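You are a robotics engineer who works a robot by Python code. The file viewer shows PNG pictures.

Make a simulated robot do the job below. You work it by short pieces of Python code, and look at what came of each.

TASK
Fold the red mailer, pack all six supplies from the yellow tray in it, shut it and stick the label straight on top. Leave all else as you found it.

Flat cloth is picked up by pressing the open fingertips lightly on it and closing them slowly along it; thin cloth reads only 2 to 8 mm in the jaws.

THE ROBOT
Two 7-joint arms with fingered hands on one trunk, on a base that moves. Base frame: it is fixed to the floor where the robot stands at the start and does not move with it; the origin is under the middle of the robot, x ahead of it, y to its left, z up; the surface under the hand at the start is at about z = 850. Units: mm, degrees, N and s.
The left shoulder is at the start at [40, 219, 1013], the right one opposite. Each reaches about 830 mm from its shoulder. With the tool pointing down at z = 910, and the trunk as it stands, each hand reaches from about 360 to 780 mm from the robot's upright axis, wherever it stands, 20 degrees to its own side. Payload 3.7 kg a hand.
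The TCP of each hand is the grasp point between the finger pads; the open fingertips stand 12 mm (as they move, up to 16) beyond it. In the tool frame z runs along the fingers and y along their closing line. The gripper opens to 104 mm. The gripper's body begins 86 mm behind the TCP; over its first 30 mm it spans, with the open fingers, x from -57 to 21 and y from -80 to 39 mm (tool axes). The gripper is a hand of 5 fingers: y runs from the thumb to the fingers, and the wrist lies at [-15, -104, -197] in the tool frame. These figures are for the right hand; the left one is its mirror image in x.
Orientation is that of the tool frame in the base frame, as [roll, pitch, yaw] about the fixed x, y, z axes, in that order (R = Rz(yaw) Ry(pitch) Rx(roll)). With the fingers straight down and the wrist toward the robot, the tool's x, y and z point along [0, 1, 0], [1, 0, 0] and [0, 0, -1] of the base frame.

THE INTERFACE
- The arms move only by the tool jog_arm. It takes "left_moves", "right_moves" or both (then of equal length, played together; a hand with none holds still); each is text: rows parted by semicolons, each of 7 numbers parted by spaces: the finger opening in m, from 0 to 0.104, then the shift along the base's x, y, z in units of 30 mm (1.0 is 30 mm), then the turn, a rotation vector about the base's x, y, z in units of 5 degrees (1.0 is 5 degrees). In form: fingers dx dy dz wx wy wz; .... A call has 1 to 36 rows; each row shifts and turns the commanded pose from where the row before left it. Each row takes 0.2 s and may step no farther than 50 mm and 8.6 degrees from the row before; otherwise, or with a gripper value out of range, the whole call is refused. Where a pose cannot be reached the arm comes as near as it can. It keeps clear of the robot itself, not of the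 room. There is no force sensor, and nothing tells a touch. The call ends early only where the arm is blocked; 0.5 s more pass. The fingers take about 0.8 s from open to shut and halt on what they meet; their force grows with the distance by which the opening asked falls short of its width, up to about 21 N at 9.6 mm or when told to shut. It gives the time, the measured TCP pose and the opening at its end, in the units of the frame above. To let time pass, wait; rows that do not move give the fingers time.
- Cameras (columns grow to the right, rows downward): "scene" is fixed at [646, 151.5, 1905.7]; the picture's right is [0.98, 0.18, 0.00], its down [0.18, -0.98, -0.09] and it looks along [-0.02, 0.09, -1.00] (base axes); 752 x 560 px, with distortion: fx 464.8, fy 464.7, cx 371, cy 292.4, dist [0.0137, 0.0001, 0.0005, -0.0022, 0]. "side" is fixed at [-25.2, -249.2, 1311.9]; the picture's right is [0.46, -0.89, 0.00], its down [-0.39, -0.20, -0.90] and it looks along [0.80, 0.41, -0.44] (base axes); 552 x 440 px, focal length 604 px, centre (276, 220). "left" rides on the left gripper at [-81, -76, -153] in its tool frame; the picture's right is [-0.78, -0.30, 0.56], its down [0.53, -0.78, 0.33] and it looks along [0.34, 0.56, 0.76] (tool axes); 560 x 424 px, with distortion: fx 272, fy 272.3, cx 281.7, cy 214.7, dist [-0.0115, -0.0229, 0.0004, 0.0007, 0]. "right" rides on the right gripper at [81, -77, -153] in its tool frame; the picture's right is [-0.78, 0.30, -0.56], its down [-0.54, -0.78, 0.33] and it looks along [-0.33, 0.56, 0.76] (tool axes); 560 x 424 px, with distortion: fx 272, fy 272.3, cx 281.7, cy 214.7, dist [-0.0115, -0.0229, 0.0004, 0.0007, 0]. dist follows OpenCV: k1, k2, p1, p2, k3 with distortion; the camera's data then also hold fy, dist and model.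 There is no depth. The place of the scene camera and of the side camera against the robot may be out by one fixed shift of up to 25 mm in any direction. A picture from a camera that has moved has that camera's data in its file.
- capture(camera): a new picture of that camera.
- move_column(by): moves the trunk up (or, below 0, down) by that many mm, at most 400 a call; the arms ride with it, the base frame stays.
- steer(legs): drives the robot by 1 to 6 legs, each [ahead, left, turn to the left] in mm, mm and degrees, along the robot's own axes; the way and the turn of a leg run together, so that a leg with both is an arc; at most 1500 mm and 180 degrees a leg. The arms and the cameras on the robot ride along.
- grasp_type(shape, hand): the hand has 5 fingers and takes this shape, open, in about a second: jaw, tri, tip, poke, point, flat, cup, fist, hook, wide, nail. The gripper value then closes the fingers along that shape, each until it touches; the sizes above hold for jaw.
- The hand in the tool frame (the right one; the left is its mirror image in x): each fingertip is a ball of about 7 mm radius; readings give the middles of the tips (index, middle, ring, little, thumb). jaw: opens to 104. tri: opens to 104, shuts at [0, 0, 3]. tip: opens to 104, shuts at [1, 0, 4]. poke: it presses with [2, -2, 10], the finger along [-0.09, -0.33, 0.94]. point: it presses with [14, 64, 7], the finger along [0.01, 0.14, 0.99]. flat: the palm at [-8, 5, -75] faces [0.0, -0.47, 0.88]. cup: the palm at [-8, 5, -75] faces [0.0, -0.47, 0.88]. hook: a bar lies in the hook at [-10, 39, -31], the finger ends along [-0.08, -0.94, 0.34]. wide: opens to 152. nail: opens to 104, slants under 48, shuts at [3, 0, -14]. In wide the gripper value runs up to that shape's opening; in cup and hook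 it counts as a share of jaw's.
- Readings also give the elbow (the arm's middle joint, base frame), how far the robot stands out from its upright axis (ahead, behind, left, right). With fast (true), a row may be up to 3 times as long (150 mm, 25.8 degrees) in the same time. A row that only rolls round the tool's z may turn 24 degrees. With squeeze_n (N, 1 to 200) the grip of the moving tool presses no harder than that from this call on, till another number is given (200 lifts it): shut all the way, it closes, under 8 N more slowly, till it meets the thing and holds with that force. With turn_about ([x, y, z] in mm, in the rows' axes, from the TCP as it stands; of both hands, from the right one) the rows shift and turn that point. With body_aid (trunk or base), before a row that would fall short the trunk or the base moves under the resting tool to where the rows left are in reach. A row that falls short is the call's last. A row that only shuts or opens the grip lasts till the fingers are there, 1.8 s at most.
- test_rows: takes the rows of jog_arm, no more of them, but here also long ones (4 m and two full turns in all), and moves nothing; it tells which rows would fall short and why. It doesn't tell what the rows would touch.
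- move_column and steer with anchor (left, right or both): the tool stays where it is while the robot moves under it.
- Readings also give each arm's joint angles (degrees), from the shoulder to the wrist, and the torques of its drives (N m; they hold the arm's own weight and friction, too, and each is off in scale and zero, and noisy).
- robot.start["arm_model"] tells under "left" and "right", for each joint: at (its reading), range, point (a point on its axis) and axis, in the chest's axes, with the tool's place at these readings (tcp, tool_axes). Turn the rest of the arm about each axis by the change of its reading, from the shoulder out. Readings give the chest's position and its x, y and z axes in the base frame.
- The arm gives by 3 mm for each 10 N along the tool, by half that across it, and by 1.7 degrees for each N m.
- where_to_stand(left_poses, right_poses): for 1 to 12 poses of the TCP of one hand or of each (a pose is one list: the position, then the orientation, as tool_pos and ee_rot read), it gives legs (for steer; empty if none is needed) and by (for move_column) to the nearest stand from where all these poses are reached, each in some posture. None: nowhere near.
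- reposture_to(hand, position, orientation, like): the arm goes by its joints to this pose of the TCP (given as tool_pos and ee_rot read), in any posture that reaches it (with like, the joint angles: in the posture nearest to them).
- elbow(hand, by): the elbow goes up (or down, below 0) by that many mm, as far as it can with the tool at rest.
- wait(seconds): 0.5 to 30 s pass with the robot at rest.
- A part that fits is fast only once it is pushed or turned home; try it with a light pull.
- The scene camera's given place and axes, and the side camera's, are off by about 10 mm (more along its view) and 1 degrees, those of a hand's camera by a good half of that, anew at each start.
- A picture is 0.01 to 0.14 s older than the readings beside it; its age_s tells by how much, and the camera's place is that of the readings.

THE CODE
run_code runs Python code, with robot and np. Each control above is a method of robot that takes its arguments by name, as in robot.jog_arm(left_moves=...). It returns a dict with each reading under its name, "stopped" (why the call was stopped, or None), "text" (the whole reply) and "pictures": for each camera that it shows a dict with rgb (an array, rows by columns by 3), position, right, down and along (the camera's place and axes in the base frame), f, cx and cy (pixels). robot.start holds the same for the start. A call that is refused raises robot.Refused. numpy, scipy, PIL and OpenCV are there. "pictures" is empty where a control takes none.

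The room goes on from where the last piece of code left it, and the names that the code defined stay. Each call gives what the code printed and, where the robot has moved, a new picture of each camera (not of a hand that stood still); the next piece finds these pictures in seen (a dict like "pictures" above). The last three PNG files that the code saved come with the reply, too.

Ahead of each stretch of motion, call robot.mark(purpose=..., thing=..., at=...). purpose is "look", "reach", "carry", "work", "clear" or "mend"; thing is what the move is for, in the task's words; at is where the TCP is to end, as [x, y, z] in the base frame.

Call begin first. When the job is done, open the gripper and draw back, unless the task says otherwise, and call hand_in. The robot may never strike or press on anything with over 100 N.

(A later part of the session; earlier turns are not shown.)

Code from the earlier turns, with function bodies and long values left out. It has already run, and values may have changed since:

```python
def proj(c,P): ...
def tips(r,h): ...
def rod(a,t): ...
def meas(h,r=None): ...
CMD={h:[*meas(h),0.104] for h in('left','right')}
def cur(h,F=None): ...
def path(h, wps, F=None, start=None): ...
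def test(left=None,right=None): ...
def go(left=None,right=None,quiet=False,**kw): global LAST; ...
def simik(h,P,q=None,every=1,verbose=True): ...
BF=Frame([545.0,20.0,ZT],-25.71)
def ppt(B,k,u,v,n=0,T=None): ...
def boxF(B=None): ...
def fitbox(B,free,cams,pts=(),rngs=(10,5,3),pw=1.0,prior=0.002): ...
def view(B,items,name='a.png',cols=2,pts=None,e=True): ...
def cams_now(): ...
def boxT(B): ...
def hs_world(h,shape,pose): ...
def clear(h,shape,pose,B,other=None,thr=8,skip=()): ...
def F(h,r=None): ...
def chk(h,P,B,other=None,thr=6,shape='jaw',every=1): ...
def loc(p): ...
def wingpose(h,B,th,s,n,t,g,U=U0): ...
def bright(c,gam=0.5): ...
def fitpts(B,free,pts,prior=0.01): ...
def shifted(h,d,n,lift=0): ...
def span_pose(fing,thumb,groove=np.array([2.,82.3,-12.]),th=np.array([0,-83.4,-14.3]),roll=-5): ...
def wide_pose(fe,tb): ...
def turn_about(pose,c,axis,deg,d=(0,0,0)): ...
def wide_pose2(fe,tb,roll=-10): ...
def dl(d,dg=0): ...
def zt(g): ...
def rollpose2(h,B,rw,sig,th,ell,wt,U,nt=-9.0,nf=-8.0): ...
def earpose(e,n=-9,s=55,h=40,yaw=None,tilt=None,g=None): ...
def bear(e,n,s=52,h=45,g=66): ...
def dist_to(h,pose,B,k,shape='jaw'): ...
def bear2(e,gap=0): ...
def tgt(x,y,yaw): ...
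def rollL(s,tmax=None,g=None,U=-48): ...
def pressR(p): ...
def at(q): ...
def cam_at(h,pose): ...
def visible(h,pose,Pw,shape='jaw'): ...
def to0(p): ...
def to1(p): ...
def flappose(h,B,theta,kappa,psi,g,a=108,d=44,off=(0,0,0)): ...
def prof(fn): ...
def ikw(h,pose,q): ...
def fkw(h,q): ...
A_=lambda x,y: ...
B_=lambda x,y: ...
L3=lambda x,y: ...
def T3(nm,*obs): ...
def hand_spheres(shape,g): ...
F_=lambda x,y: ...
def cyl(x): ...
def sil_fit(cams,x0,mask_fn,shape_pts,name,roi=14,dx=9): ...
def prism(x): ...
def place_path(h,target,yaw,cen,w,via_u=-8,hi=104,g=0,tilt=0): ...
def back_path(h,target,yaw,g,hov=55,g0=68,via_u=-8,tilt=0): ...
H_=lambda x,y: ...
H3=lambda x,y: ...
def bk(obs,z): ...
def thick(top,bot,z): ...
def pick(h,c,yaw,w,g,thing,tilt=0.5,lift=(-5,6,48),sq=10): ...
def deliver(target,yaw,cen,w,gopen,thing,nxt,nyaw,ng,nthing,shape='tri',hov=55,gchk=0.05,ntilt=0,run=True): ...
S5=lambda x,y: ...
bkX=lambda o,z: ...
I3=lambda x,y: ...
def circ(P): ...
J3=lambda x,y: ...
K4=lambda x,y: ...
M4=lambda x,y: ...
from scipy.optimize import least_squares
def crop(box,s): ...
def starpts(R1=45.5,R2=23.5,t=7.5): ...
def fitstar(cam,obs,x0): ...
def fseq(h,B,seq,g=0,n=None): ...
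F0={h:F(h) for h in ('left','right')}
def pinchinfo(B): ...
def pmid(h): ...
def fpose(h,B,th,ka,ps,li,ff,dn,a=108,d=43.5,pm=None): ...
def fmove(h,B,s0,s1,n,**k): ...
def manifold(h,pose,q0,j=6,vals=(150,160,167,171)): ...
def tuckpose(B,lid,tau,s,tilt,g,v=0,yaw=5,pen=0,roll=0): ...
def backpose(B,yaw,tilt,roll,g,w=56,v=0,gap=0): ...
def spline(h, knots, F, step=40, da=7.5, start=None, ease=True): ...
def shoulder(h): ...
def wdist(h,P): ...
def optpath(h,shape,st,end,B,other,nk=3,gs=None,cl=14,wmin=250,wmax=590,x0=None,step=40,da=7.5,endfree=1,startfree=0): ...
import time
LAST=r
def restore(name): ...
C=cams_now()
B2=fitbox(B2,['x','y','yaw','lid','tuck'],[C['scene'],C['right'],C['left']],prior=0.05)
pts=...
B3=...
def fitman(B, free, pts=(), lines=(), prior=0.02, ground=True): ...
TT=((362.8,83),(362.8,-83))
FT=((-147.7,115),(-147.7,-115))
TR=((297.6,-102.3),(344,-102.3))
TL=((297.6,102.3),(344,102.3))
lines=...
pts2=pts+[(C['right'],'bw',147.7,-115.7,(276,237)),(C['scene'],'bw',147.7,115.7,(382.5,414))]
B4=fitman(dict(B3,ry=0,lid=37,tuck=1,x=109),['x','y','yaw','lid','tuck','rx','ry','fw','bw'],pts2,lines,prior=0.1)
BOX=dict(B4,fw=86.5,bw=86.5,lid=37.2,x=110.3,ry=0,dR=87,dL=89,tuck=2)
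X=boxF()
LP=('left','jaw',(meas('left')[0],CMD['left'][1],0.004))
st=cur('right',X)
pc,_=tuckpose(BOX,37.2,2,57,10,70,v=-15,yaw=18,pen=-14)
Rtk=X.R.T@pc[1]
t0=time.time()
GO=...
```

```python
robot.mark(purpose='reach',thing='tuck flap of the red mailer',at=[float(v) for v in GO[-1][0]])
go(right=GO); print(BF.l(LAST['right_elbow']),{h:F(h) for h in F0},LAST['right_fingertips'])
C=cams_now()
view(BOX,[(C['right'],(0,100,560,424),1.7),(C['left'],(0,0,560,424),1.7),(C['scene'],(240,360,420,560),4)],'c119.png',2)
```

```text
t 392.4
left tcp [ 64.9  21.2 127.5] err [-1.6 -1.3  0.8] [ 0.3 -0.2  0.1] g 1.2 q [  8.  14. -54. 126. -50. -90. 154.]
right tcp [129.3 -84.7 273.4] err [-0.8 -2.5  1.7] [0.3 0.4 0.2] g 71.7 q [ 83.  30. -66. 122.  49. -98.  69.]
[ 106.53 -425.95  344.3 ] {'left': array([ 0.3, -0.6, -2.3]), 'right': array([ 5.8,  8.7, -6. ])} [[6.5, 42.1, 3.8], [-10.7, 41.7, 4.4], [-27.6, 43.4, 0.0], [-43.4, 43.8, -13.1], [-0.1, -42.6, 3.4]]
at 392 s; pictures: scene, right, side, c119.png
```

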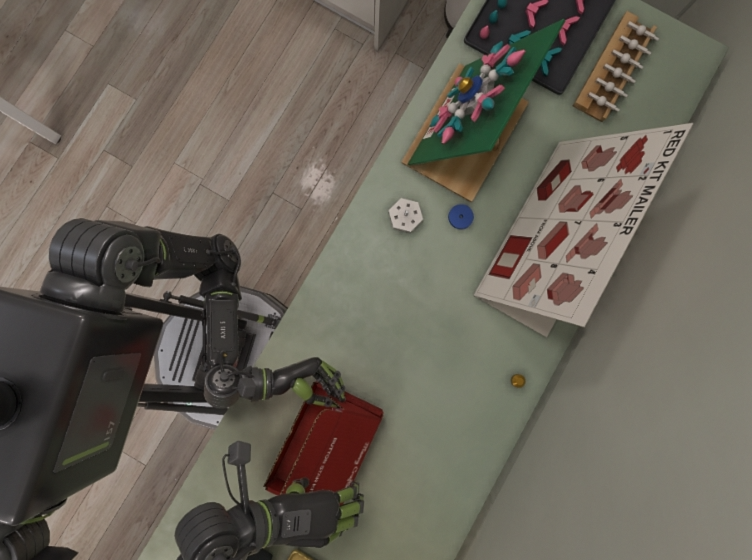

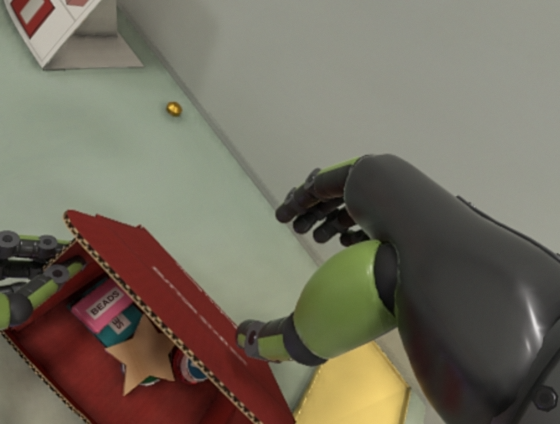

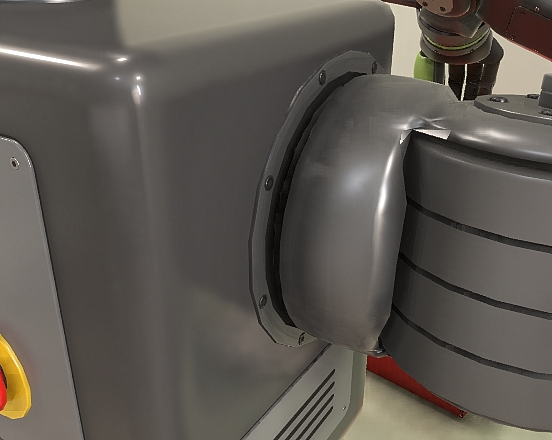

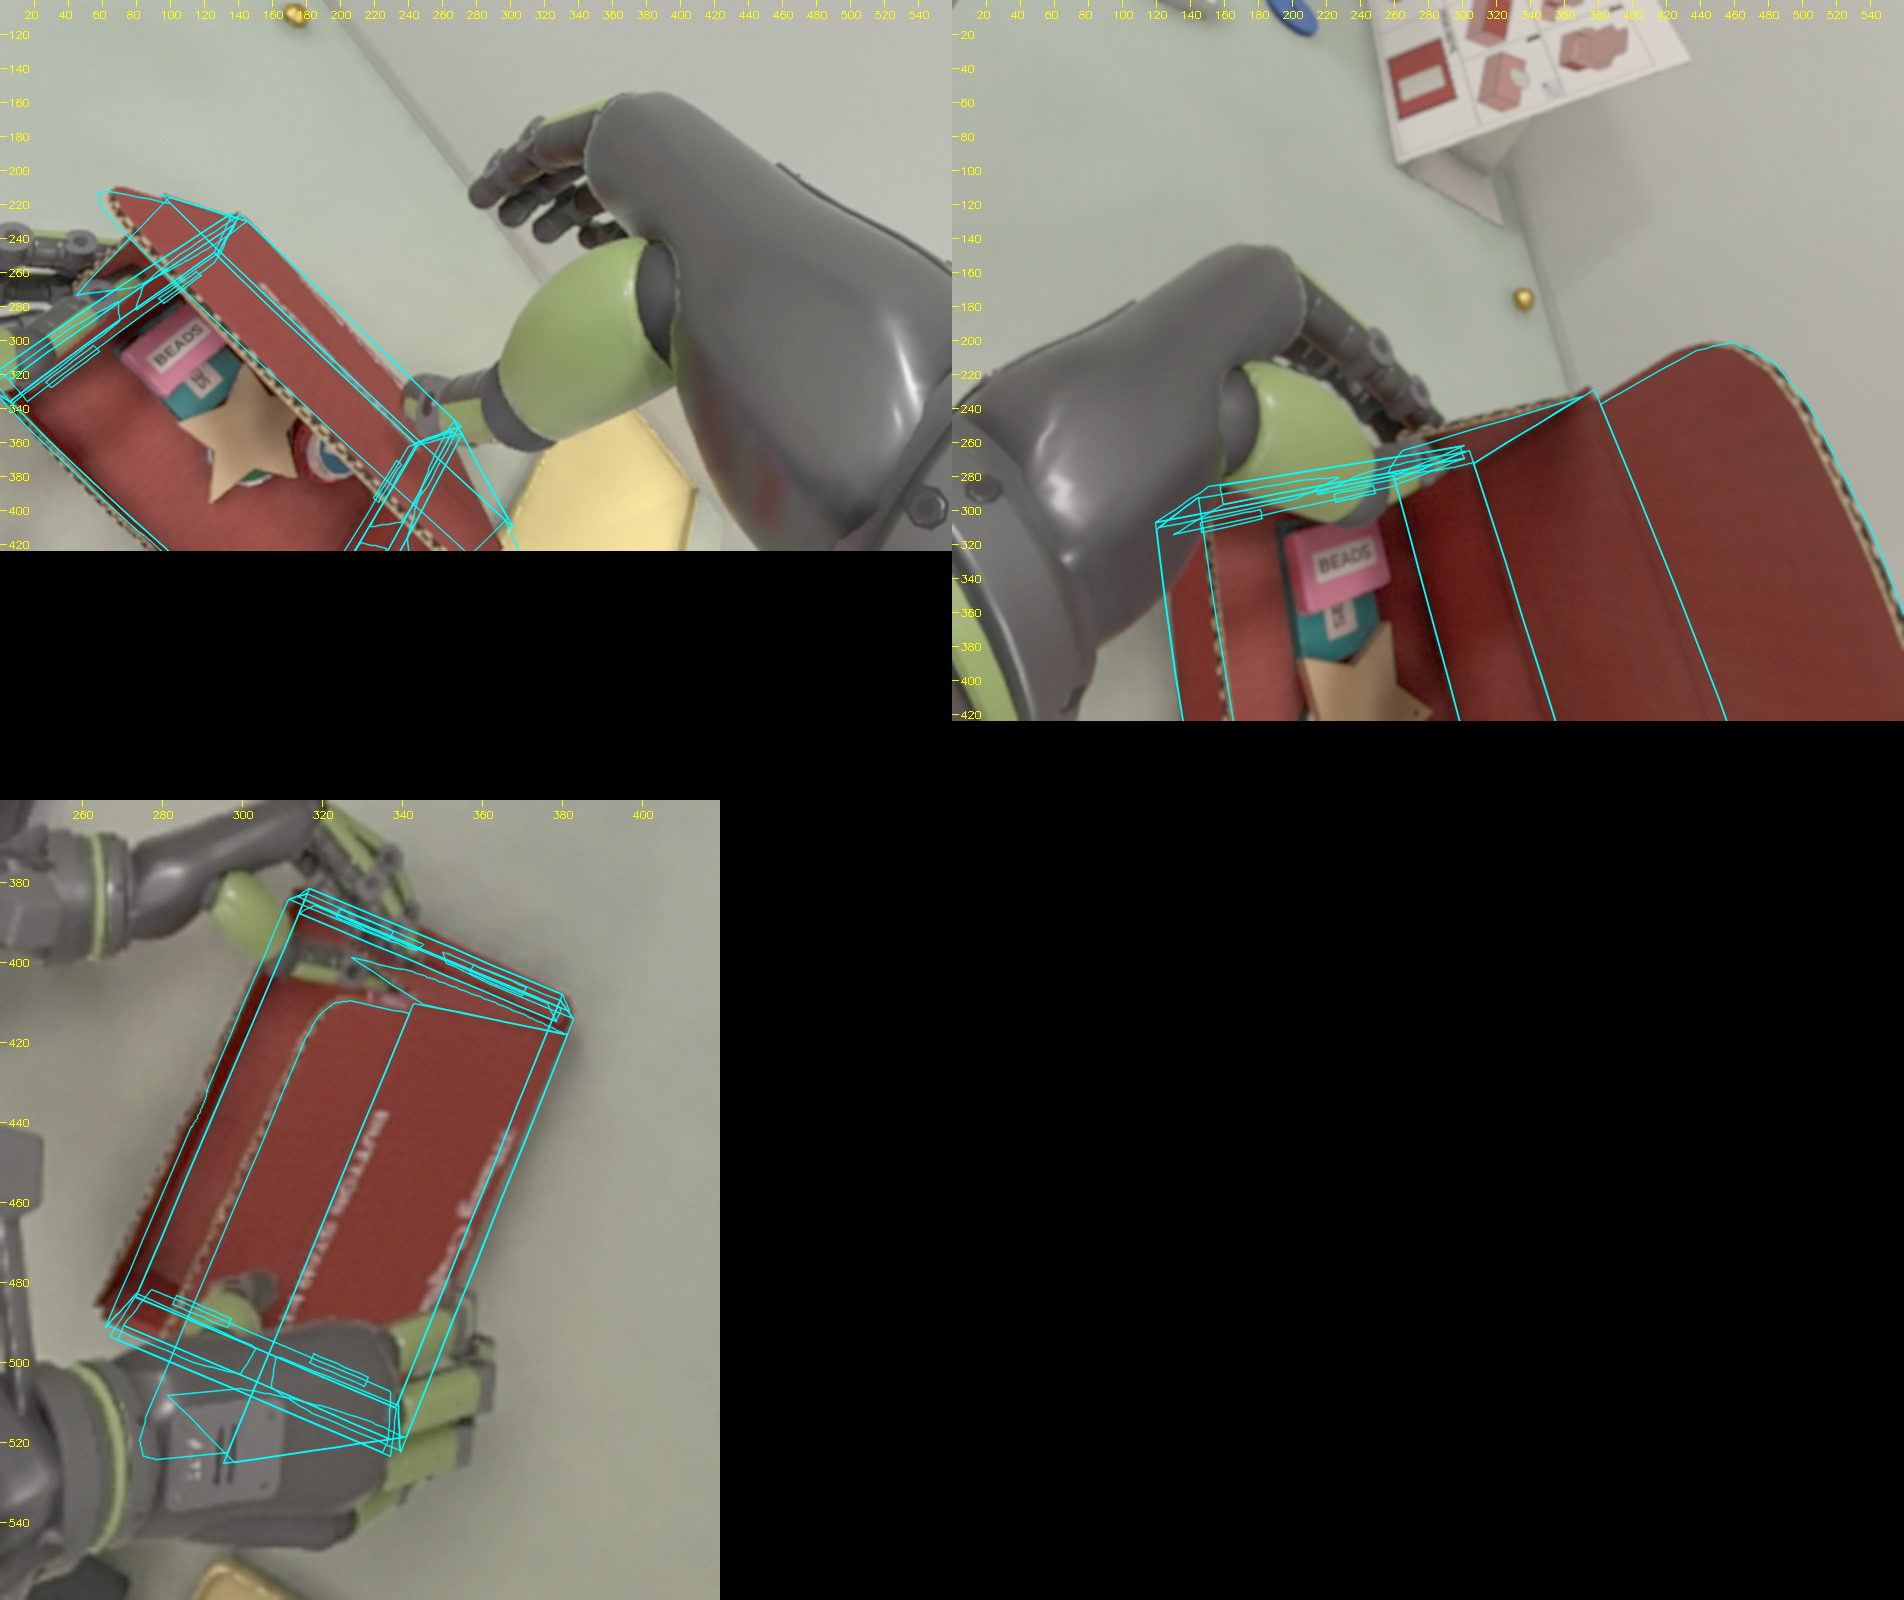

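```python
pts=[(C['right'],'lid',297.6,107.4,(99,215.5)),(C['left'],'lid',297.6,107.4,(374,229.5)),(C['scene'],'lid',297.6,107.4,(340,410)),(C['scene'],'bw',147.7,115.7,(382.5,414)),(C['scene'],'fw',-147.7,-115.7,(264,485.5)),(C['right'],'bw',147.7,115.7,(142,226))]
lines=[(C['left'],'tuck',*TT,(514,272)),(C['left'],'tuck',*TT,(554,362)),(C['scene'],'tuck',*TT,(316,419)),(C['scene'],'tuck',*TT,(283,488)),(C['right'],'tuck',*TT,(130,283)),(C['right'],'tuck',*TT,(250,413)),
(C['left'],'fw',*FT,(152,315)),(C['left'],'fw',*FT,(160,418)),(C['right'],'fw',*FT,(20,357)),(C['right'],'fw',*FT,(88,419)),(C['scene'],'fw',*FT,(299.5,410)),(C['scene'],'fw',*FT,(271,472)),(C['left'],'tuck',*TL,(420,212))]
B4=fitman(dict(BOX),['x','y','yaw','lid','tuck','rx','fw'],pts,lines,prior=0.1)
pinchinfo(B4)
R,t=boxT(B4)['tuck']; print('thumb on tuck (s,v,n)',((tips(LAST,'right')[4]-t)@R-[297.6,0,0]).round(1))
view(B4,[(C['right'],(0,150,340,424),2.8),(C['left'],(100,150,560,424),2)],'c120.png',2)
```

```text
{'x': (109.3, 1.0), 'y': (-91.8, 1.6), 'yaw': (11.3, 0.5), 'lid': (38.7, 0.3), 'tuck': (-1.7, 1.3), 'rx': (-1.3, 0.5), 'fw': (84.3, 0.9)} [-4.2 -0.8 -0.1 -0.2  3.5  0.   2.3  1.1  0.6  0.9  1.2 -2.8 -1.3  0.1 -1.2 -2.3  6.2  0.3  2.9 -0.7 -1.5  3.5 -0.7 -0.3  1.8]
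left [[106.8, 47.0, -7.5], [96.2, 59.9, -8.1], [90.3, 74.3, -1.4], [86.8, 93.4, -2.6], [106.9, 50.8, 4.5]]
right [[179.1, -104.2, 119.7], [174.9, -107.3, 103.3], [174.4, -100.4, 87.2], [182.4, -91.0, 70.9], [210.8, -31.7, 88.8]]
thumb on tuck (s,v,n) [ 61.7 -17.1 -25.2]
at 392 s; pictures: c120.png
```

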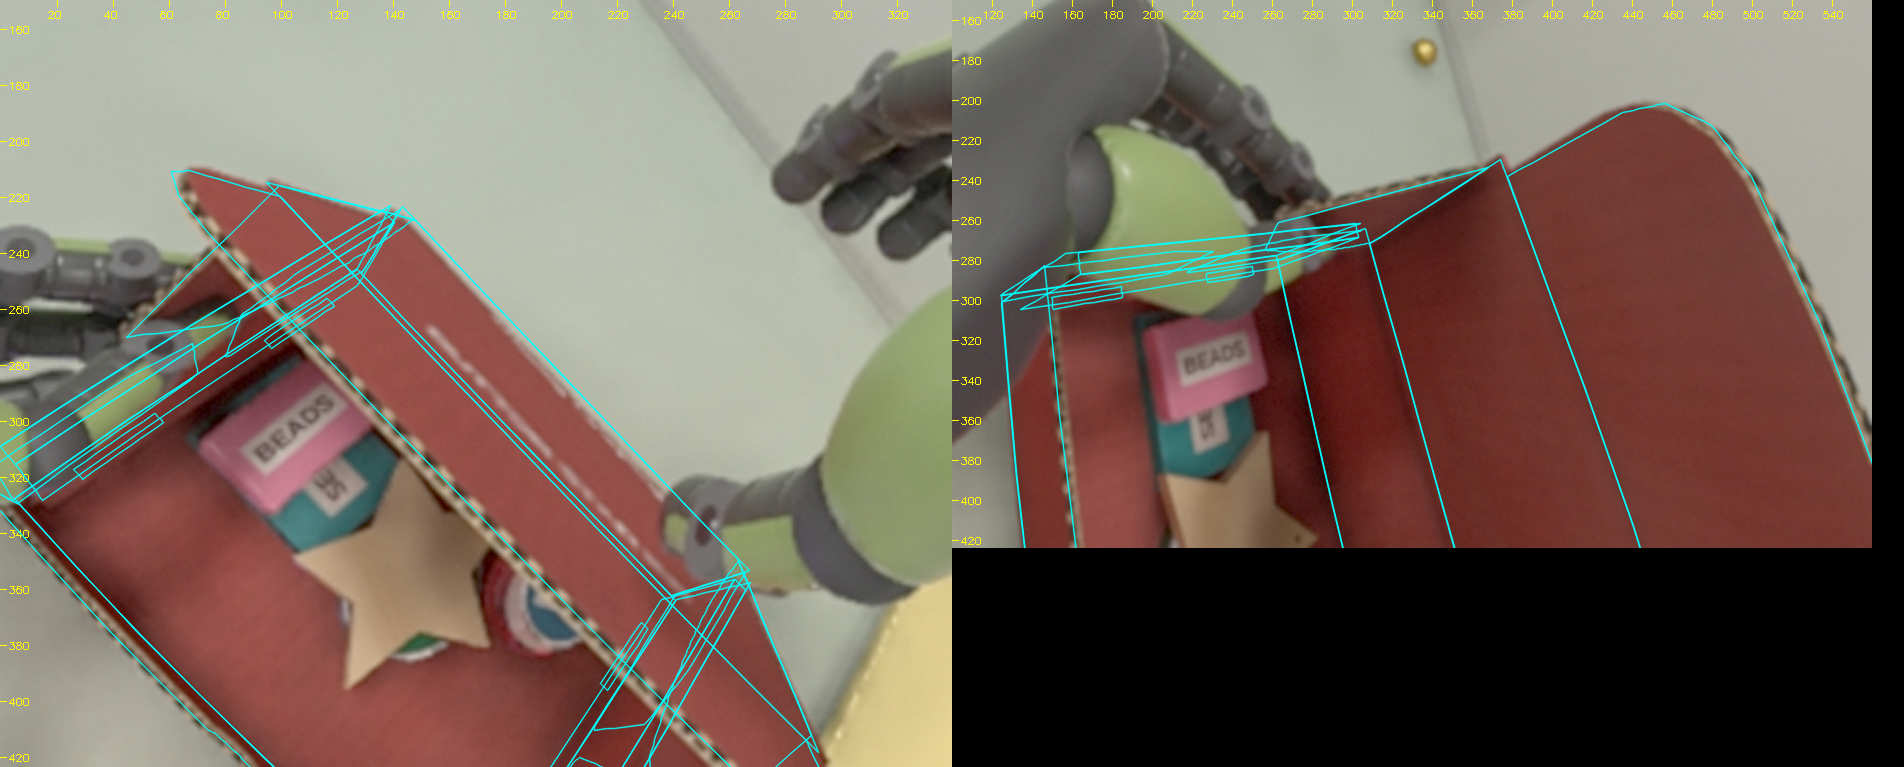

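```python
BOX=dict(B4,rx=0,z=0,y=-91.0,yaw=11.6,lid=38.8,fw=85.5); X=boxF()
LP=('left','jaw',(meas('left')[0],CMD['left'][1],0.004))
TV=-17
PU=[tuckpose(BOX,lid,tau,s,tilt,70,v=TV,yaw=yw,pen=pen) for lid,tau,s,tilt,pen,yw in [(38.8,0,56.5,10,-6,19),(38.8,3,56,10,0,19),(39.2,13,55,11,1,19),(39.6,24,54,12,2,19),(40,35,53,14,2,19),(40.4,46,52,16,3,19),(40.8,56,51,18,3,19),(41.2,66,50,20,3,19)]]
chk('right',[p for p,b in PU],[b for p,b in PU],other=LP,thr=22)
P1=[p for p,b in PU]
if 'every row' in test(right=P1):
    robot.mark(purpose='work',thing='tuck flap of the red mailer',at=[float(v) for v in P1[-1][0]])
    F0={h:F(h) for h in F0}
    go(right=P1[:5]); print({h:F(h)-F0[h] for h in F0},LAST['right_fingertips'][4],LAST['left_fingertips'])
    C=cams_now()
    view(PU[4][1],[(C['right'],(0,150,340,424),2.8),(C['left'],(100,150,560,424),2),(C['scene'],(240,360,420,560),3)],'c121.png',2)
```

```text
right 0 [ 13.  -4. 259.] {'tuck': (5, 'thtip')}
  right 1 [  6.  -4. 253.] {'tuck': (-1, 'thtip')}
  right 2 [ -4.  -4. 246.] {'tuck': (-2, 'thtip')}
  right 3 [-12.  -4. 237.] {'tuck': (-3, 'thtip')}
  right 4 [-18.  -4. 228.] {'tuck': (-3, 'thtip')}
  right 5 [-22.  -4. 218.] {'tuck': (-4, 'thtip')}
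  right 6 [-23.  -4. 209.] {'tuck': (-4, 'thtip')}
  right 7 [-23.  -4. 201.] {'tuck': (-4, 'thtip')}
8 rows: every row is in reach
right fingertips at the last pose, as now bent (base frame): [[620.0, -100.0, 1062.0], [622.0, -117.0, 1062.0], [623.0, -134.0, 1066.0], [621.0, -149.0, 1079.0], [541.0, -113.0, 1034.0]]
t 393.9
left tcp [ 65.7  21.1 126.5] err [-0.8 -1.4 -0.2] [ 0.3 -0.1 -0. ] g 0.9 q [  8.  14. -54. 126. -50. -90. 154.]
right tcp [  94.4 -100.1  229.8] err [ 1.5 -1.8  1.6] [ 0.1 -0.   0.4] g 68.2 q [  77.   32.  -71.  134.   38. -100.   77.]
{'left': array([1.9, 0.4, 3.3]), 'right': array([-1.4, -2.3, -1. ])} [-1.4, -42.6, 2.1] [[-6.5, -1.1, 2.4], [11.3, 1.6, 2.8], [27.1, -1.9, -2.1], [43.6, 0.9, -12.0], [0.2, -11.6, 2.1]]
at 394 s; pictures: scene, right, side, c121.png
```

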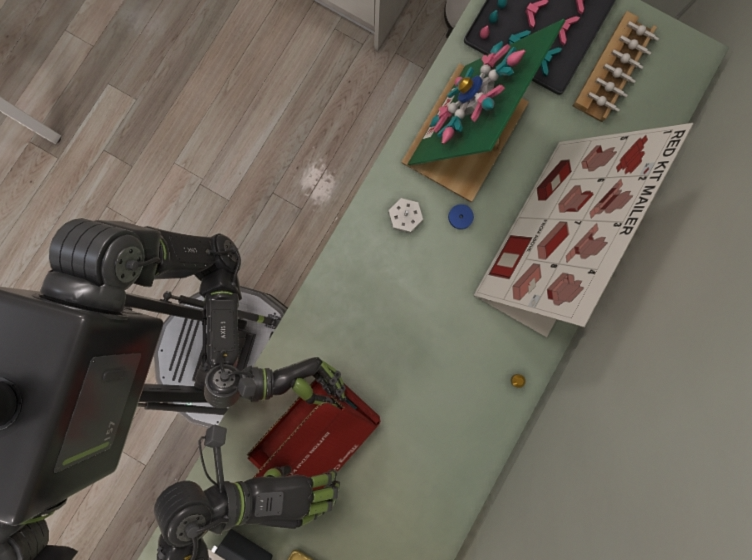

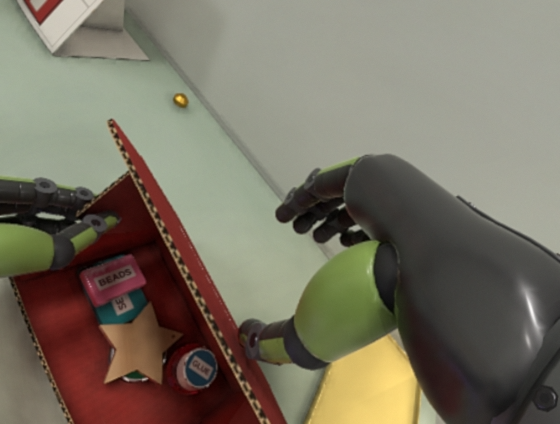

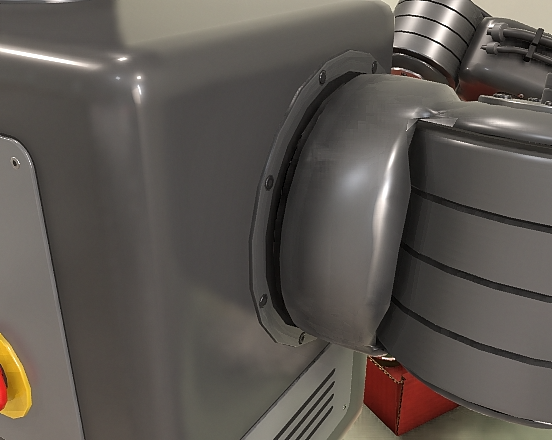

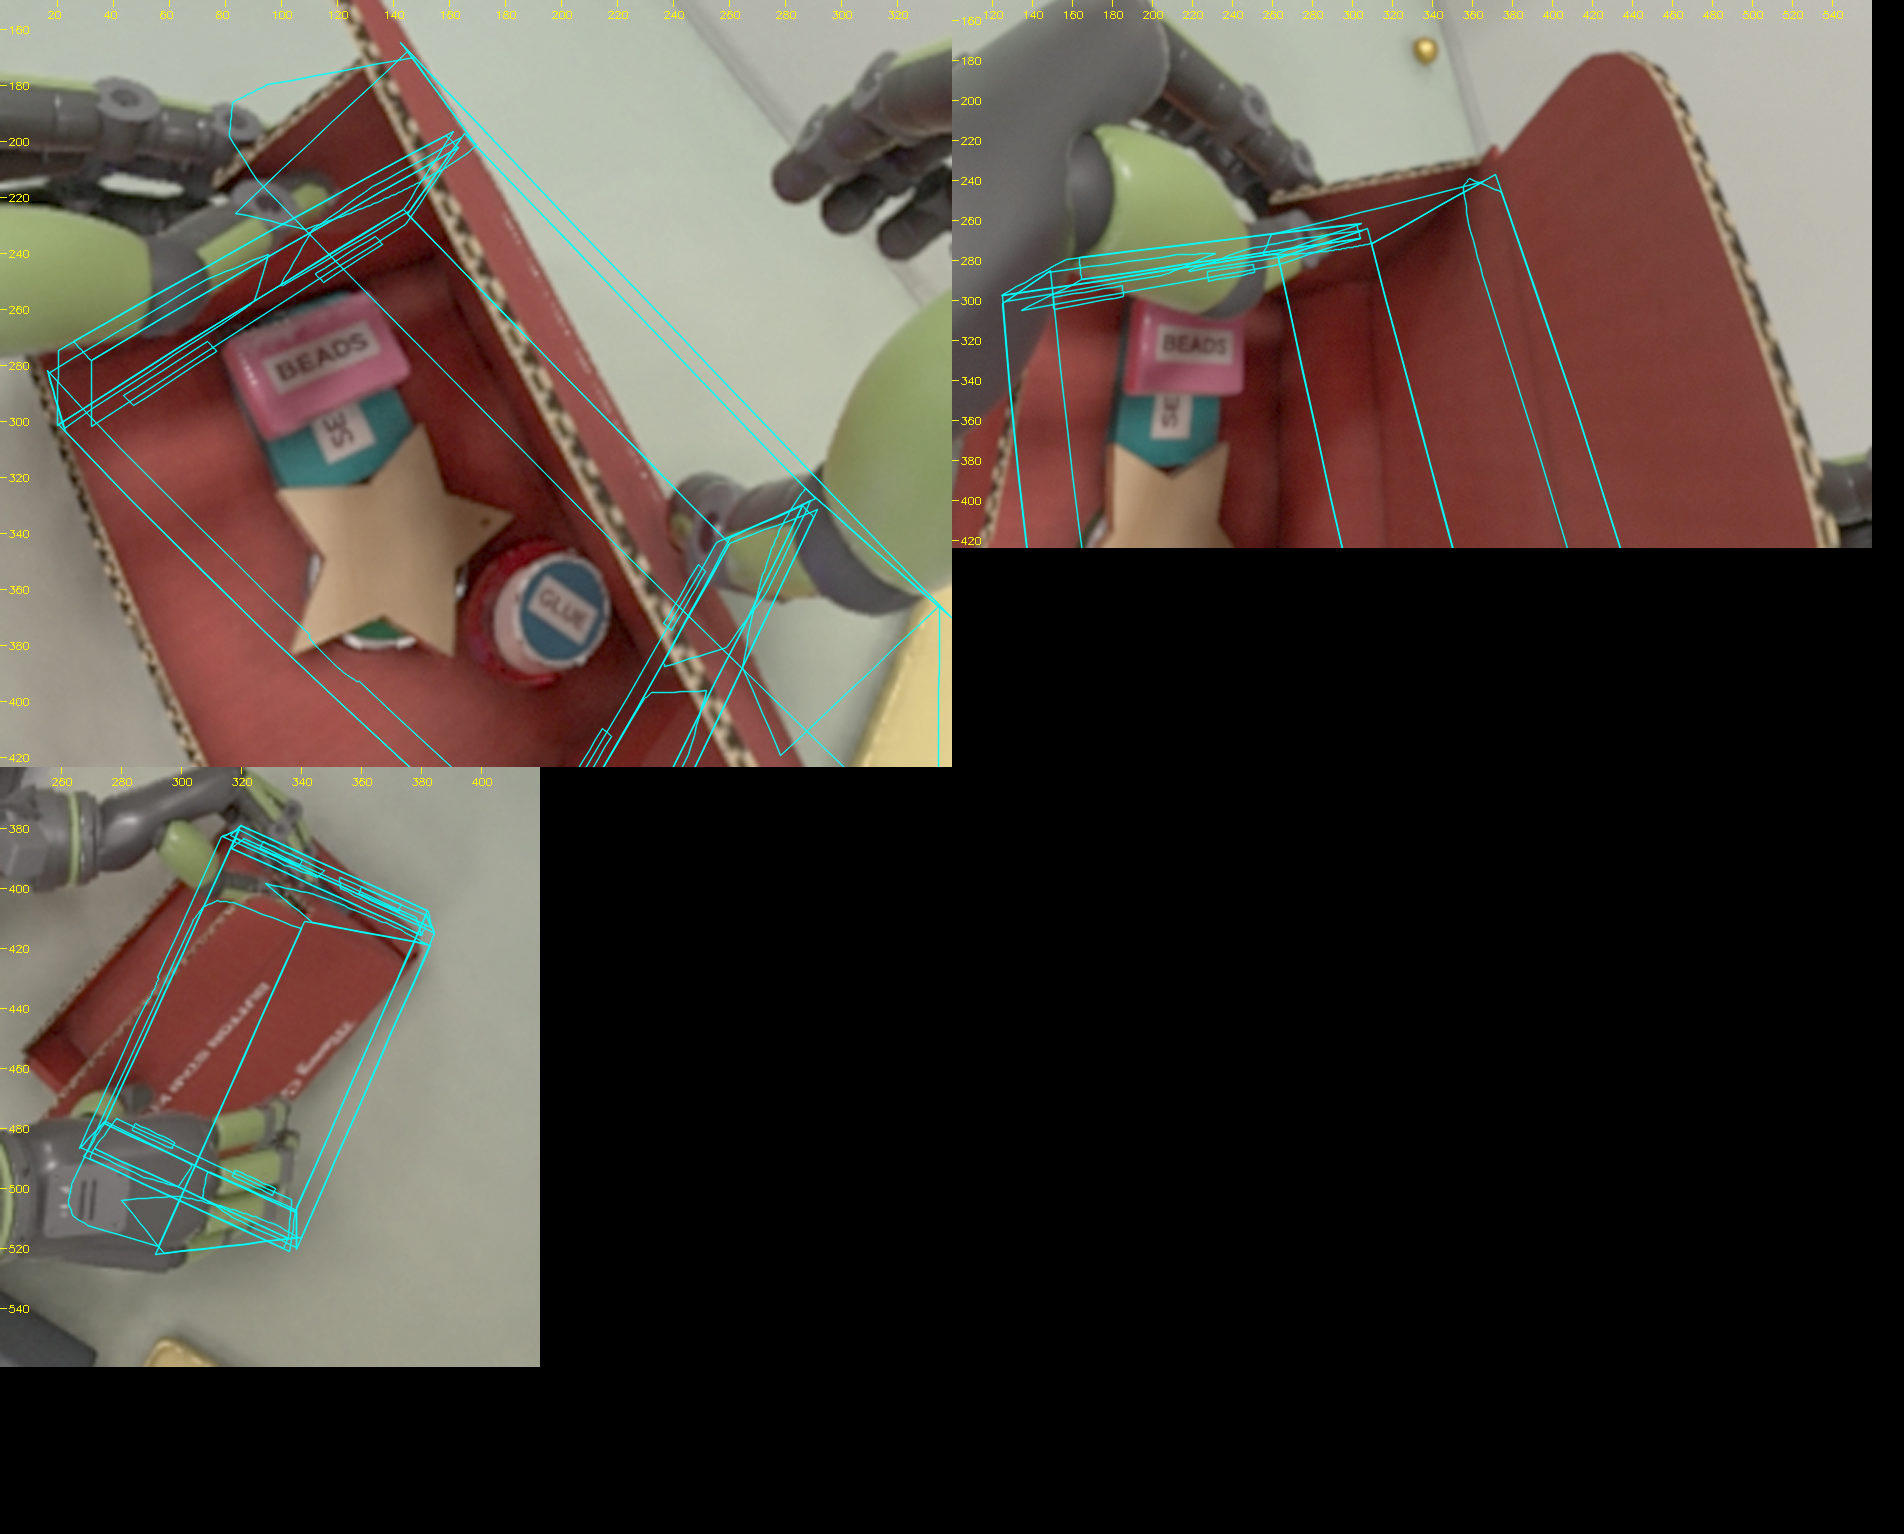

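```python
pts=[(C['left'],'lid',297.6,107.4,(371,223.5)),(C['scene'],'bw',147.7,115.7,(379.5,421)),(C['scene'],'fw',-147.7,-115.7,(247.5,454.5))]
lines=[(C['left'],'tuck',*TT,(487,262)),(C['left'],'tuck',*TT,(537,418)),(C['scene'],'tuck',*TT,(310,412)),(C['scene'],'tuck',*TT,(260,467)),(C['right'],'tuck',*TT,(140,187)),(C['right'],'tuck',*TT,(262,413)),
(C['left'],'fw',*FT,(128,350)),(C['left'],'fw',*FT,(118,420)),(C['right'],'fw',*FT,(16,290)),(C['right'],'fw',*FT,(69,420)),(C['scene'],'fw',*FT,(297,402)),(C['scene'],'fw',*FT,(255,446)),(C['left'],'tuck',*TL,(400,195)),
(C['right'],'bw',(147.7,115),(147.7,-115),(223,310)),(C['scene'],'bw',(147.7,115),(147.7,-115),(350,457))]
B4=fitman(dict(BOX,x=72,y=-80,yaw=-7),['x','y','yaw','lid','tuck','rx','ry'],pts,lines,prior=0.05)
B5=fitbox(B4,['x','y','yaw','lid','tuck','rx','ry','z'],[C['scene'],C['right'],C['left']],prior=0.1,rngs=(4,3))
pinchinfo(B4)
R,t=boxT(B4)['tuck']; print('thumb on tuck (s,v,n)',((tips(LAST,'right')[4]-t)@R-[297.6,0,0]).round(1))
view(dict(B4,dL=87),[(C['right'],(0,100,340,424),2.6),(C['left'],(100,150,560,424),2),(C['scene'],(230,350,410,520),4),(C['side'],(330,320,500,440),4)],'c122.png',2)
```

```text
{'x': (74.1, 2.3), 'y': (-85.5, 2.0), 'yaw': (-5.9, 0.4), 'lid': (40.2, 1.1), 'tuck': (2.5, 1.0), 'rx': (-0.0, 0.5), 'ry': (1.2, 1.4)} [-0.3 -2.2  1.   1.8 -0.6  0.6  0.2 -0.7 -1.4 -2.4  0.7  0.9 -3.1  0.4  1.3 -1.5  2.1  0.   1.1 -7.1 -0.6]
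{'x': (71.1, 2.4), 'y': (-85.7, 1.0), 'yaw': (-6.7, 0.2), 'lid': (42.4, 2.4), 'tuck': (2.5, 0.5), 'rx': (-0.4, 0.2), 'ry': (4.6, 2.4), 'z': (0.3, 3.3)} n [46, 142, 9] med 0.21
left [[106.4, 45.0, 2.1], [94.3, 58.0, 4.7], [88.2, 71.4, 13.2], [84.7, 90.2, 16.3], [103.6, 46.9, 14.1]]
right [[152.5, -76.1, 121.4], [146.0, -83.2, 107.1], [143.5, -93.2, 92.7], [149.9, -106.4, 78.3], [172.6, -12.3, 68.8]]
thumb on tuck (s,v,n) [ 22.3 -38.1  -9.7]
at 394 s; pictures: c122.png
```

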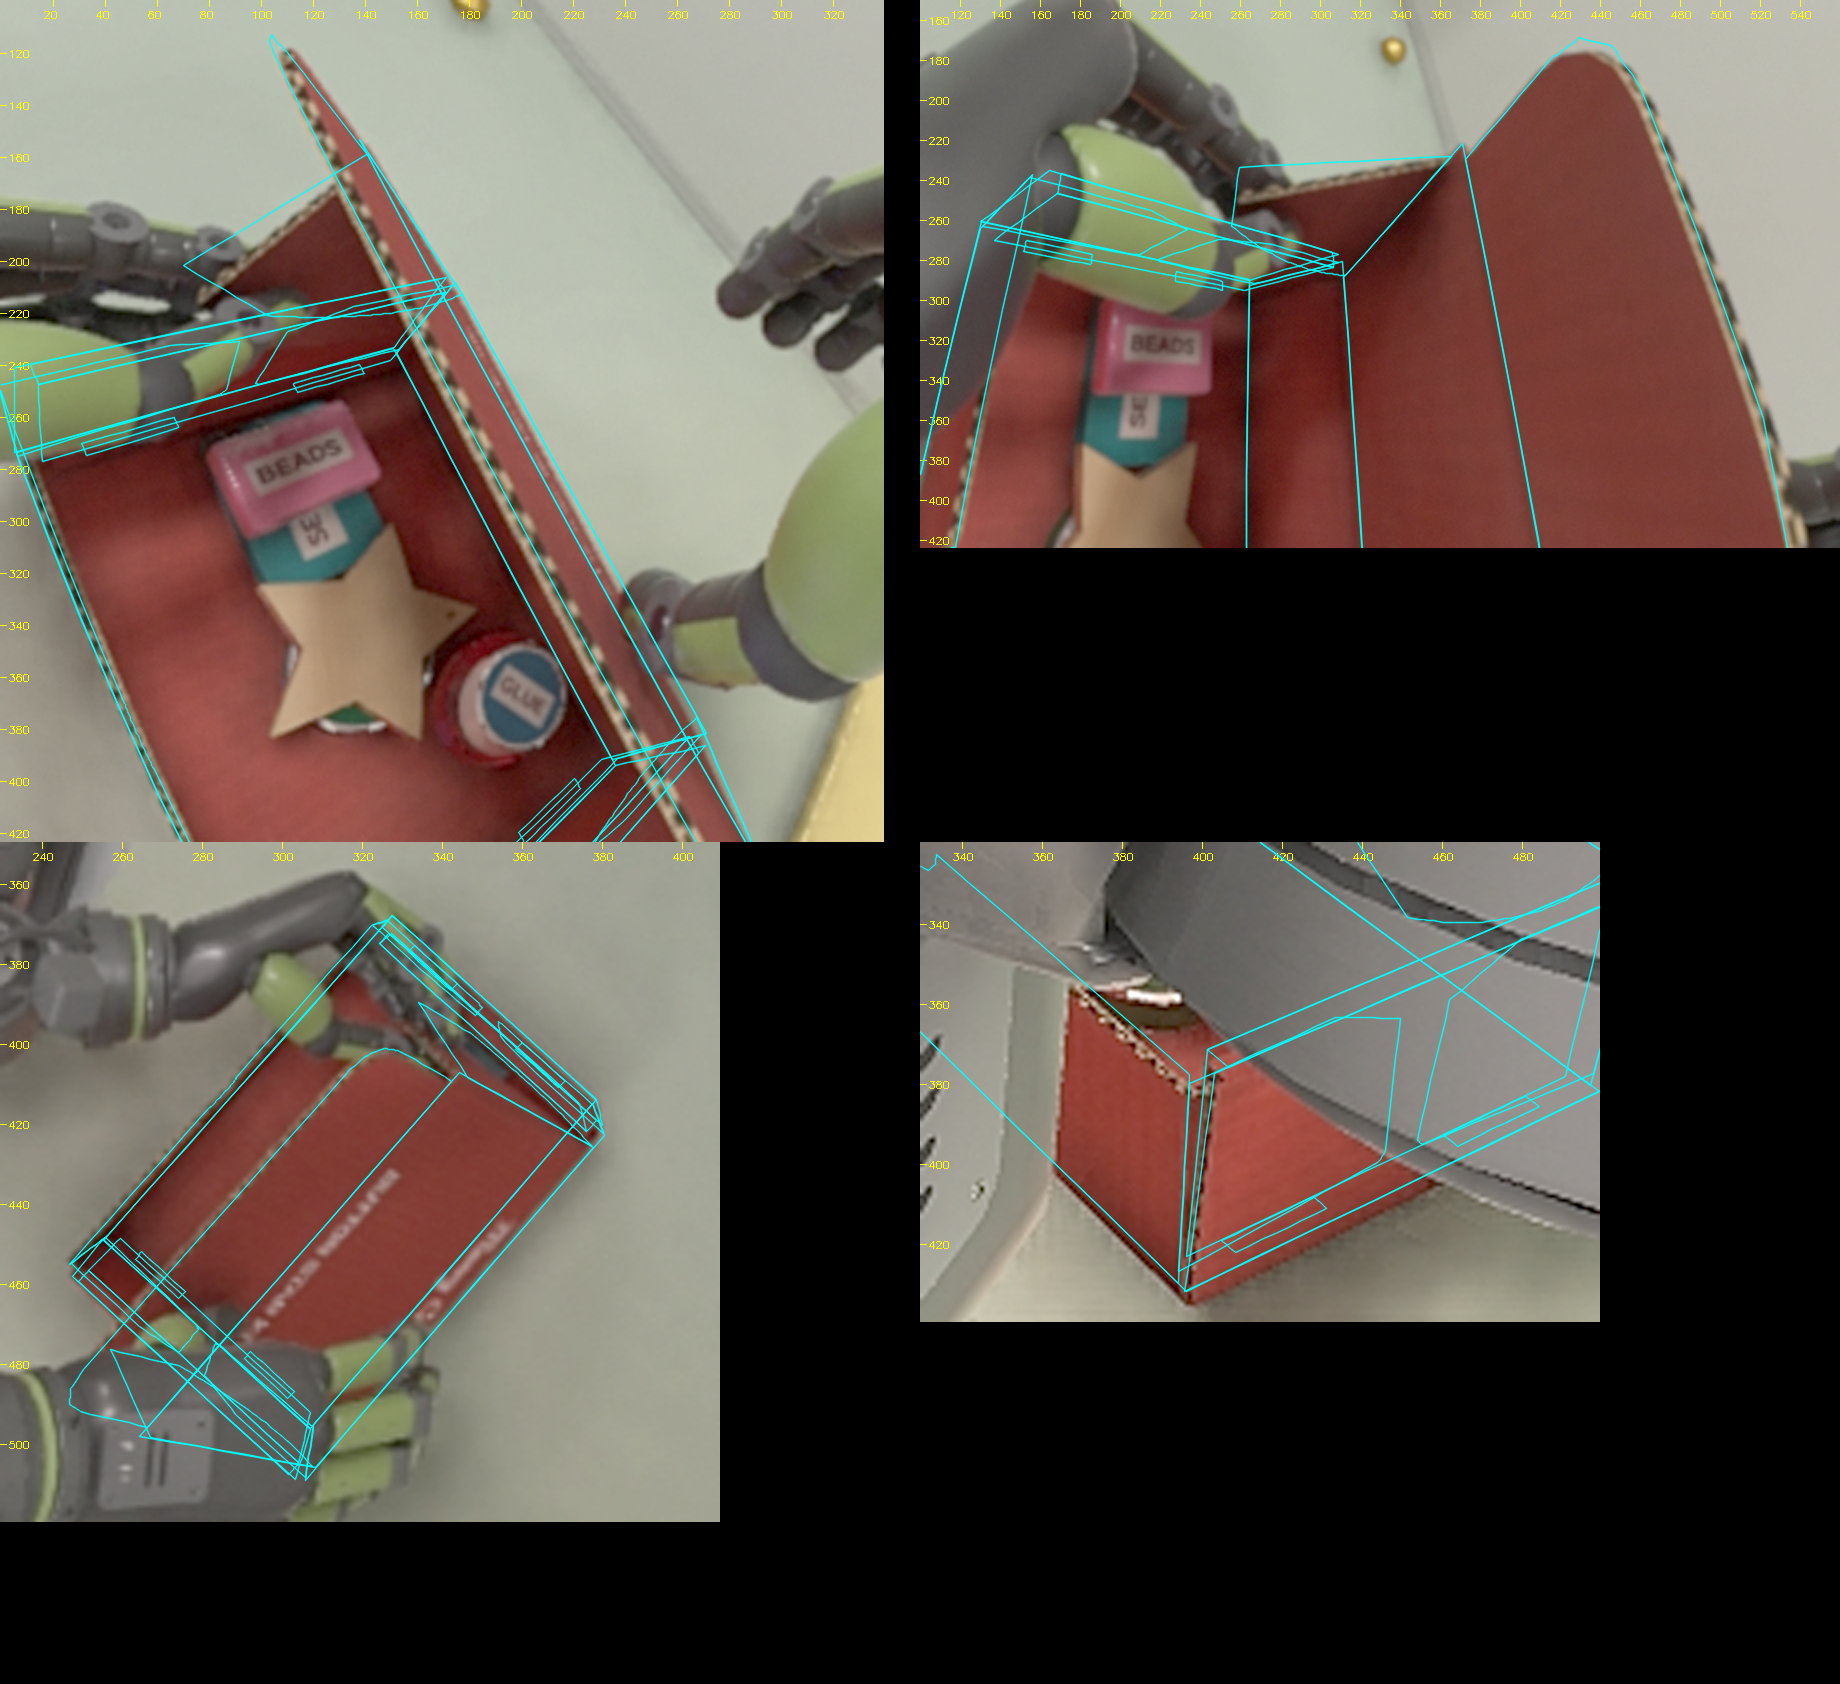

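```python
BOX=dict(B4,rx=0,ry=0,z=0,lid=39.6,x=74.6,yaw=-6.1,dL=99,dR=87); X=boxF()
pinchinfo(BOX)
LP=('left','jaw',(meas('left')[0],CMD['left'][1],0.002))
print('tuck hits left hand from',[(t,clear('left','jaw',LP[2],dict(BOX,tuck=t),thr=12).get('tuck')) for t in (40,50,60,70,80)])
Q,r,nm=hs_world(*LP); print({n:X.l(q).round().tolist() for q,n in zip(Q,nm) if n in ('cam','wristtip','th0','th1','th2','thtip','palm0','palmtip','ix0')})
for yw in (30,45,60):
  for tl in (10,20):
    PU=[tuckpose(BOX,lid,tau,s,tl+dt,50,v=72,yaw=yw,pen=pen) for lid,tau,s,dt,pen in [(39.6,3,57,0,0),(40.2,24,55,2,2),(40.8,46,53,5,3),(41.2,66,51,8,3)]]
    print(yw,tl,[{k:v for k,v in clear('right','jaw',p,b,other=LP,thr=60,skip=('thtip',)).items() if k in('other','tuck','lid')} for p,b in PU])
    o=simik('right',[p for p,b in PU],verbose=False); print('   ',o[0][0].round(),o[-1][0].round(),round(o[0][1]),round(o[-1][1]))
```

```text
left [[106.5, 43.2, -5.4], [94.5, 56.6, -5.1], [88.6, 71.3, 1.0], [85.3, 90.4, 0.8], [103.7, 47.2, 6.1]]
right [[151.1, -78.4, 121.4], [144.6, -85.5, 107.1], [141.9, -95.5, 92.8], [148.1, -106.0, 78.4], [171.8, -15.0, 68.6]]
tuck hits left hand from [(40, None), (50, None), (60, None), (70, (11, 'th0')), (80, (2, 'th1'))]
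{'palm0': [-120.0, 90.0, 108.0], 'palmtip': [-116.0, 98.0, 103.0], 'wristtip': [-199.0, -15.0, 186.0], 'cam': [-147.0, 39.0, 265.0], 'ix0': [-65.0, 139.0, 134.0], 'th0': [-74.0, 63.0, 151.0], 'th1': [-41.0, 74.0, 141.0], 'th2': [-21.0, 92.0, 131.0], 'thtip': [-16.0, 97.0, 128.0]}
30 10 [{'lid': (56, 'ixtip'), 'tuck': (0, 'th2')}, {'lid': (38, 'ixtip'), 'tuck': (0, 'th2'), 'other': (40, 'th1')}, {'lid': (20, 'ixtip'), 'tuck': (1, 'th2'), 'other': (18, 'wrist0')}, {'lid': (4, 'ixtip'), 'tuck': (2, 'th2'), 'other': (-2, 'wrist0')}]
    [109.  10. -97. 113.  60. -88. 102.] [ 107.    3. -107.  119.   47.  -91.  119.] 0 0
30 20 [{'lid': (56, 'th2'), 'tuck': (-1, 'th2'), 'other': (52, 'th1')}, {'lid': (48, 'ixtip'), 'tuck': (-1, 'th2'), 'other': (29, 'wrist0')}, {'lid': (30, 'midtip'), 'tuck': (0, 'th2'), 'other': (1, 'wrist0')}, {'lid': (15, 'midtip'), 'tuck': (1, 'th2'), 'other': (-18, 'wrist0')}]
    [ 110.    9. -100.  118.   50.  -92.  110.] [ 108.   -1. -112.  123.   39.  -99.  126.] 0 0
45 10 [{'lid': (54, 'ixtip'), 'tuck': (1, 'th2')}, {'lid': (37, 'midtip'), 'tuck': (1, 'th2'), 'other': (42, 'th1')}, {'lid': (19, 'midtip'), 'tuck': (1, 'th2'), 'other': (27, 'wrist0')}, {'lid': (4, 'midtip'), 'tuck': (2, 'th2'), 'other': (11, 'wrist0')}]
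    [ 99.  16. -87. 115.  53. -84.  83.] [  97.   12. -100.  123.   36.  -85.  100.] 0 0
45 20 [{'lid': (56, 'th2'), 'tuck': (0, 'th2'), 'other': (55, 'th1')}, {'lid': (48, 'midtip'), 'tuck': (0, 'th2'), 'other': (33, 'th0')}, {'lid': (30, 'midtip'), 'tuck': (0, 'th2'), 'other': (14, 'wrist0')}, {'lid': (15, 'midtip'), 'tuck': (1, 'th2'), 'other': (0, 'palm0')}]
    [ 96.  17. -88. 122.  40. -87.  88.] [  93.   12. -102.  128.   21.  -92.  103.] 0 0
60 10 [{'lid': (54, 'midtip'), 'tuck': (1, 'th2')}, {'lid': (39, 'midtip'), 'tuck': (1, 'th2'), 'other': (45, 'th1')}, {'lid': (24, 'ringtip'), 'tuck': (1, 'th2'), 'other': (32, 'th0')}, {'lid': (9, 'ringtip'), 'tuck': (2, 'th2'), 'other': (15, 'th2')}]
    [ 90.  19. -79. 115.  53. -78.  64.] [ 86.  20. -90. 124.  33. -75.  78.] 0 0
60 20 [{'lid': (55, 'th2'), 'tuck': (0, 'th2')}, {'lid': (49, 'midtip'), 'tuck': (0, 'th2'), 'other': (39, 'th0')}, {'lid': (34, 'midtip'), 'tuck': (0, 'th2'), 'other': (24, 'th0')}, {'lid': (18, 'ringtip'), 'tuck': (1, 'th2'), 'other': (14, 'th2')}]
    [ 85.  22. -78. 123.  40. -78.  68.] [ 77.  22. -88. 130.  16. -77.  78.] 0 0
at 394 s; pictures: none, as the robot has not moved
```

```python
pL,RLw,_=CMD['left']; piv=pL+RLw@pmid('left'); print(X.l(piv))
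def lturn(dw,da,dv,sh=(0,0,0)):
    T=boxT(BOX); aax=T['lid'][0][:,0]
    Rm=rod(X.R[:,1],np.radians(dv))@rod(aax,np.radians(da))@rod(np.array([0,0,1.]),np.radians(dw))
    return (piv+X.R@np.array(sh,float)+Rm@(pL-piv),Rm@RLw,0.0)
for dw,da,dv in [(0,0,0),(-15,0,0),(-25,0,0),(-35,0,0),(0,-20,0),(0,-30,0),(-25,0,-6),(-35,0,-6),(-20,-12,0)]:
    p=lturn(dw,da,dv,(0,7,0)); b=dict(BOX,dL=89,lid=41)
    pp=(p[0],p[1],0.002)
    tk=[clear('left','jaw',pp,dict(b,tuck=t),thr=99)['tuck'] for t in (60,70,80,90)]
    c=clear('left','jaw',pp,b,thr=16); 
    R,t=boxT(b)['dL']; kap=np.degrees(np.arcsin(p[1][:,2]@R[:,2]))
    q,ep,ea,el,wr=simik('left',[p],verbose=False)[0]
    print((dw,da,dv),'kappa',round(kap),tk,c,q.round(),round(ep),wdist('left',[p]))
```

```text
[-16.67 100.83 126.36]
(0, 0, 0) kappa -5 [(16, 'th0'), (6, 'th0'), (-2, 'th0'), (-8, 'th1')] {'fw': (13, 'lit1'), 'eFL': (9, 'lit2'), 'dL': (-6, 'thtip'), 'oL': (5, 'lit2'), 'sL': (4, 'lit2'), 'iL': (7, 'lit2')} [ -9.  -3. -36. 126. -57. -68. 137.] 0 [312]
(-15, 0, 0) kappa 9 [(19, 'th0'), (9, 'th1'), (1, 'th1'), (-6, 'th1')] {'eFL': (9, 'littip'), 'dL': (-6, 'thtip'), 'oL': (7, 'littip'), 'sL': (5, 'littip'), 'iL': (8, 'littip')} [-10.   5. -29. 131. -34. -59. 125.] 0 [288]
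(-25, 0, 0) kappa 19 [(20, 'th0'), (11, 'th1'), (3, 'th1'), (-3, 'th1')] {'eFL': (10, 'littip'), 'dL': (-6, 'thtip'), 'oL': (7, 'littip'), 'sL': (6, 'littip'), 'iL': (10, 'littip')} [ -7.  14. -25. 133. -18. -55. 120.] 0 [283]
(-35, 0, 0) kappa 28 [(23, 'th1'), (15, 'th1'), (7, 'th1'), (1, 'th1')] {'eFL': (12, 'littip'), 'dL': (-6, 'thtip'), 'oL': (8, 'littip'), 'sL': (7, 'littip'), 'iL': (12, 'littip')} [ -4.  25. -25. 132.  -2. -49. 119.] 0 [288]
(0, -20, 0) kappa 7 [(24, 'th0'), (15, 'th0'), (7, 'th1'), (0, 'th1')] {'eFL': (14, 'littip'), 'dL': (-6, 'thtip'), 'oL': (11, 'littip'), 'sL': (10, 'littip'), 'iL': (15, 'littip')} [-10.  10. -32. 129. -45. -54. 128.] 0 [299]
(0, -30, 0) kappa 14 [(28, 'th0'), (19, 'th0'), (10, 'th1'), (3, 'th1')] {'dL': (-6, 'thtip'), 'oL': (16, 'littip'), 'sL': (16, 'littip')} [ -8.  18. -32. 130. -38. -48. 125.] 0 [297]
(-25, 0, -6) kappa 19 [(27, 'th1'), (18, 'th1'), (9, 'th1'), (2, 'th1')] {'eFL': (8, 'littip'), 'dL': (-6, 'thtip'), 'oL': (5, 'littip'), 'sL': (4, 'littip'), 'iL': (8, 'littip')} [-12.  12. -23. 130. -21. -43. 122.] 0 [294]
(-35, 0, -6) kappa 28 [(30, 'th1'), (20, 'th1'), (12, 'th1'), (5, 'th1')] {'eFL': (10, 'littip'), 'dL': (-6, 'thtip'), 'oL': (6, 'littip'), 'sL': (6, 'littip'), 'iL': (11, 'littip')} [ -8.  23. -23. 129.  -6. -39. 119.] 0 [299]
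(-20, -12, 0) kappa 21 [(22, 'th0'), (13, 'th1'), (5, 'th1'), (-1, 'th1')] {'eFL': (15, 'littip'), 'dL': (-6, 'thtip'), 'oL': (11, 'littip'), 'sL': (11, 'littip'), 'iL': (16, 'littip')} [ -5.  21. -28. 132. -17. -52. 120.] 0 [285]
at 394 s; pictures: none, as the robot has not moved
```

```python
TV=74
pa,_=tuckpose(BOX,39.6,2.5,36,14,70,v=-22,yaw=40,pen=-12); pb,_=tuckpose(BOX,39.6,2.5,58,14,70,v=52,yaw=56,pen=-14)
MV=path('right',[(*loc(pa)[:2],70,26),(*loc(pb)[:2],70,28)],X)
SEQ1=[(39.6,2.5,59,14,-6),(39.6,5,58.5,14,0),(40,15,57.5,15,1),(40.4,26,56.5,16,2),(40.8,37,55.5,17,2)]
PU=[tuckpose(BOX,lid,tau,s,tilt,70,v=TV,yaw=60,pen=pen) for lid,tau,s,tilt,pen in SEQ1]
chk('right',MV,BOX,other=LP,thr=9)
chk('right',[p for p,b in PU],[b for p,b in PU],other=LP,thr=25)
P1=[p for p,b in PU]
if 'every row' in test(right=MV+P1):
    robot.mark(purpose='mend',thing='tuck flap of the red mailer',at=[float(v) for v in P1[-1][0]])
    go(right=MV+P1); print({h:F(h)-F0[h] for h in F0},LAST['right_fingertips'][4],LAST['left_fingertips'])
    C=cams_now()
    view(PU[-1][1],[(C['right'],(0,100,400,424),2.4),(C['left'],(100,100,560,424),2),(C['scene'],(230,350,410,520),3.5)],'c123.png',2)
```

```text
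right 0 [-12. 109. 261.] {'tuck': (5, 'thtip')}
  right 1 [-19. 109. 256.] {'tuck': (-1, 'thtip')}
  right 2 [-28. 109. 248.] {'tuck': (-2, 'thtip')}
  right 3 [-36. 109. 237.] {'tuck': (-3, 'thtip')}
  right 4 [-41. 108. 227.] {'tuck': (-3, 'thtip')}
10 rows: every row is in reach
right fingertips at the last pose, as now bent (base frame): [[631.0, 48.0, 1086.0], [639.0, 33.0, 1086.0], [646.0, 18.0, 1090.0], [651.0, 3.0, 1103.0], [563.0, 3.0, 1064.0]]
t 396.4
left tcp [ 64.3  21.6 125.2] err [-2.2 -0.8 -1.5] [ 0.1 -0.1 -0.3] g 0.4 q [  8.  14. -54. 126. -50. -90. 154.]
right tcp [ 45.4  27.3 232.9] err [0.1 0.5 5.6] [0.  0.4 0.4] g 72.0 q [ 77.  17. -74. 122.  36. -83.  64.]
{'left': array([1.8, 0.5, 9.6]), 'right': array([-5.4, -2.8, -3.3])} [1.2, -39.8, 4.3] [[-6.0, 0.3, 2.8], [12.4, 3.4, 4.1], [27.1, -1.9, -2.1], [43.6, 0.9, -12.0], [1.1, -9.9, 0.8]]
at 396 s; pictures: scene, right, side, c123.png
```

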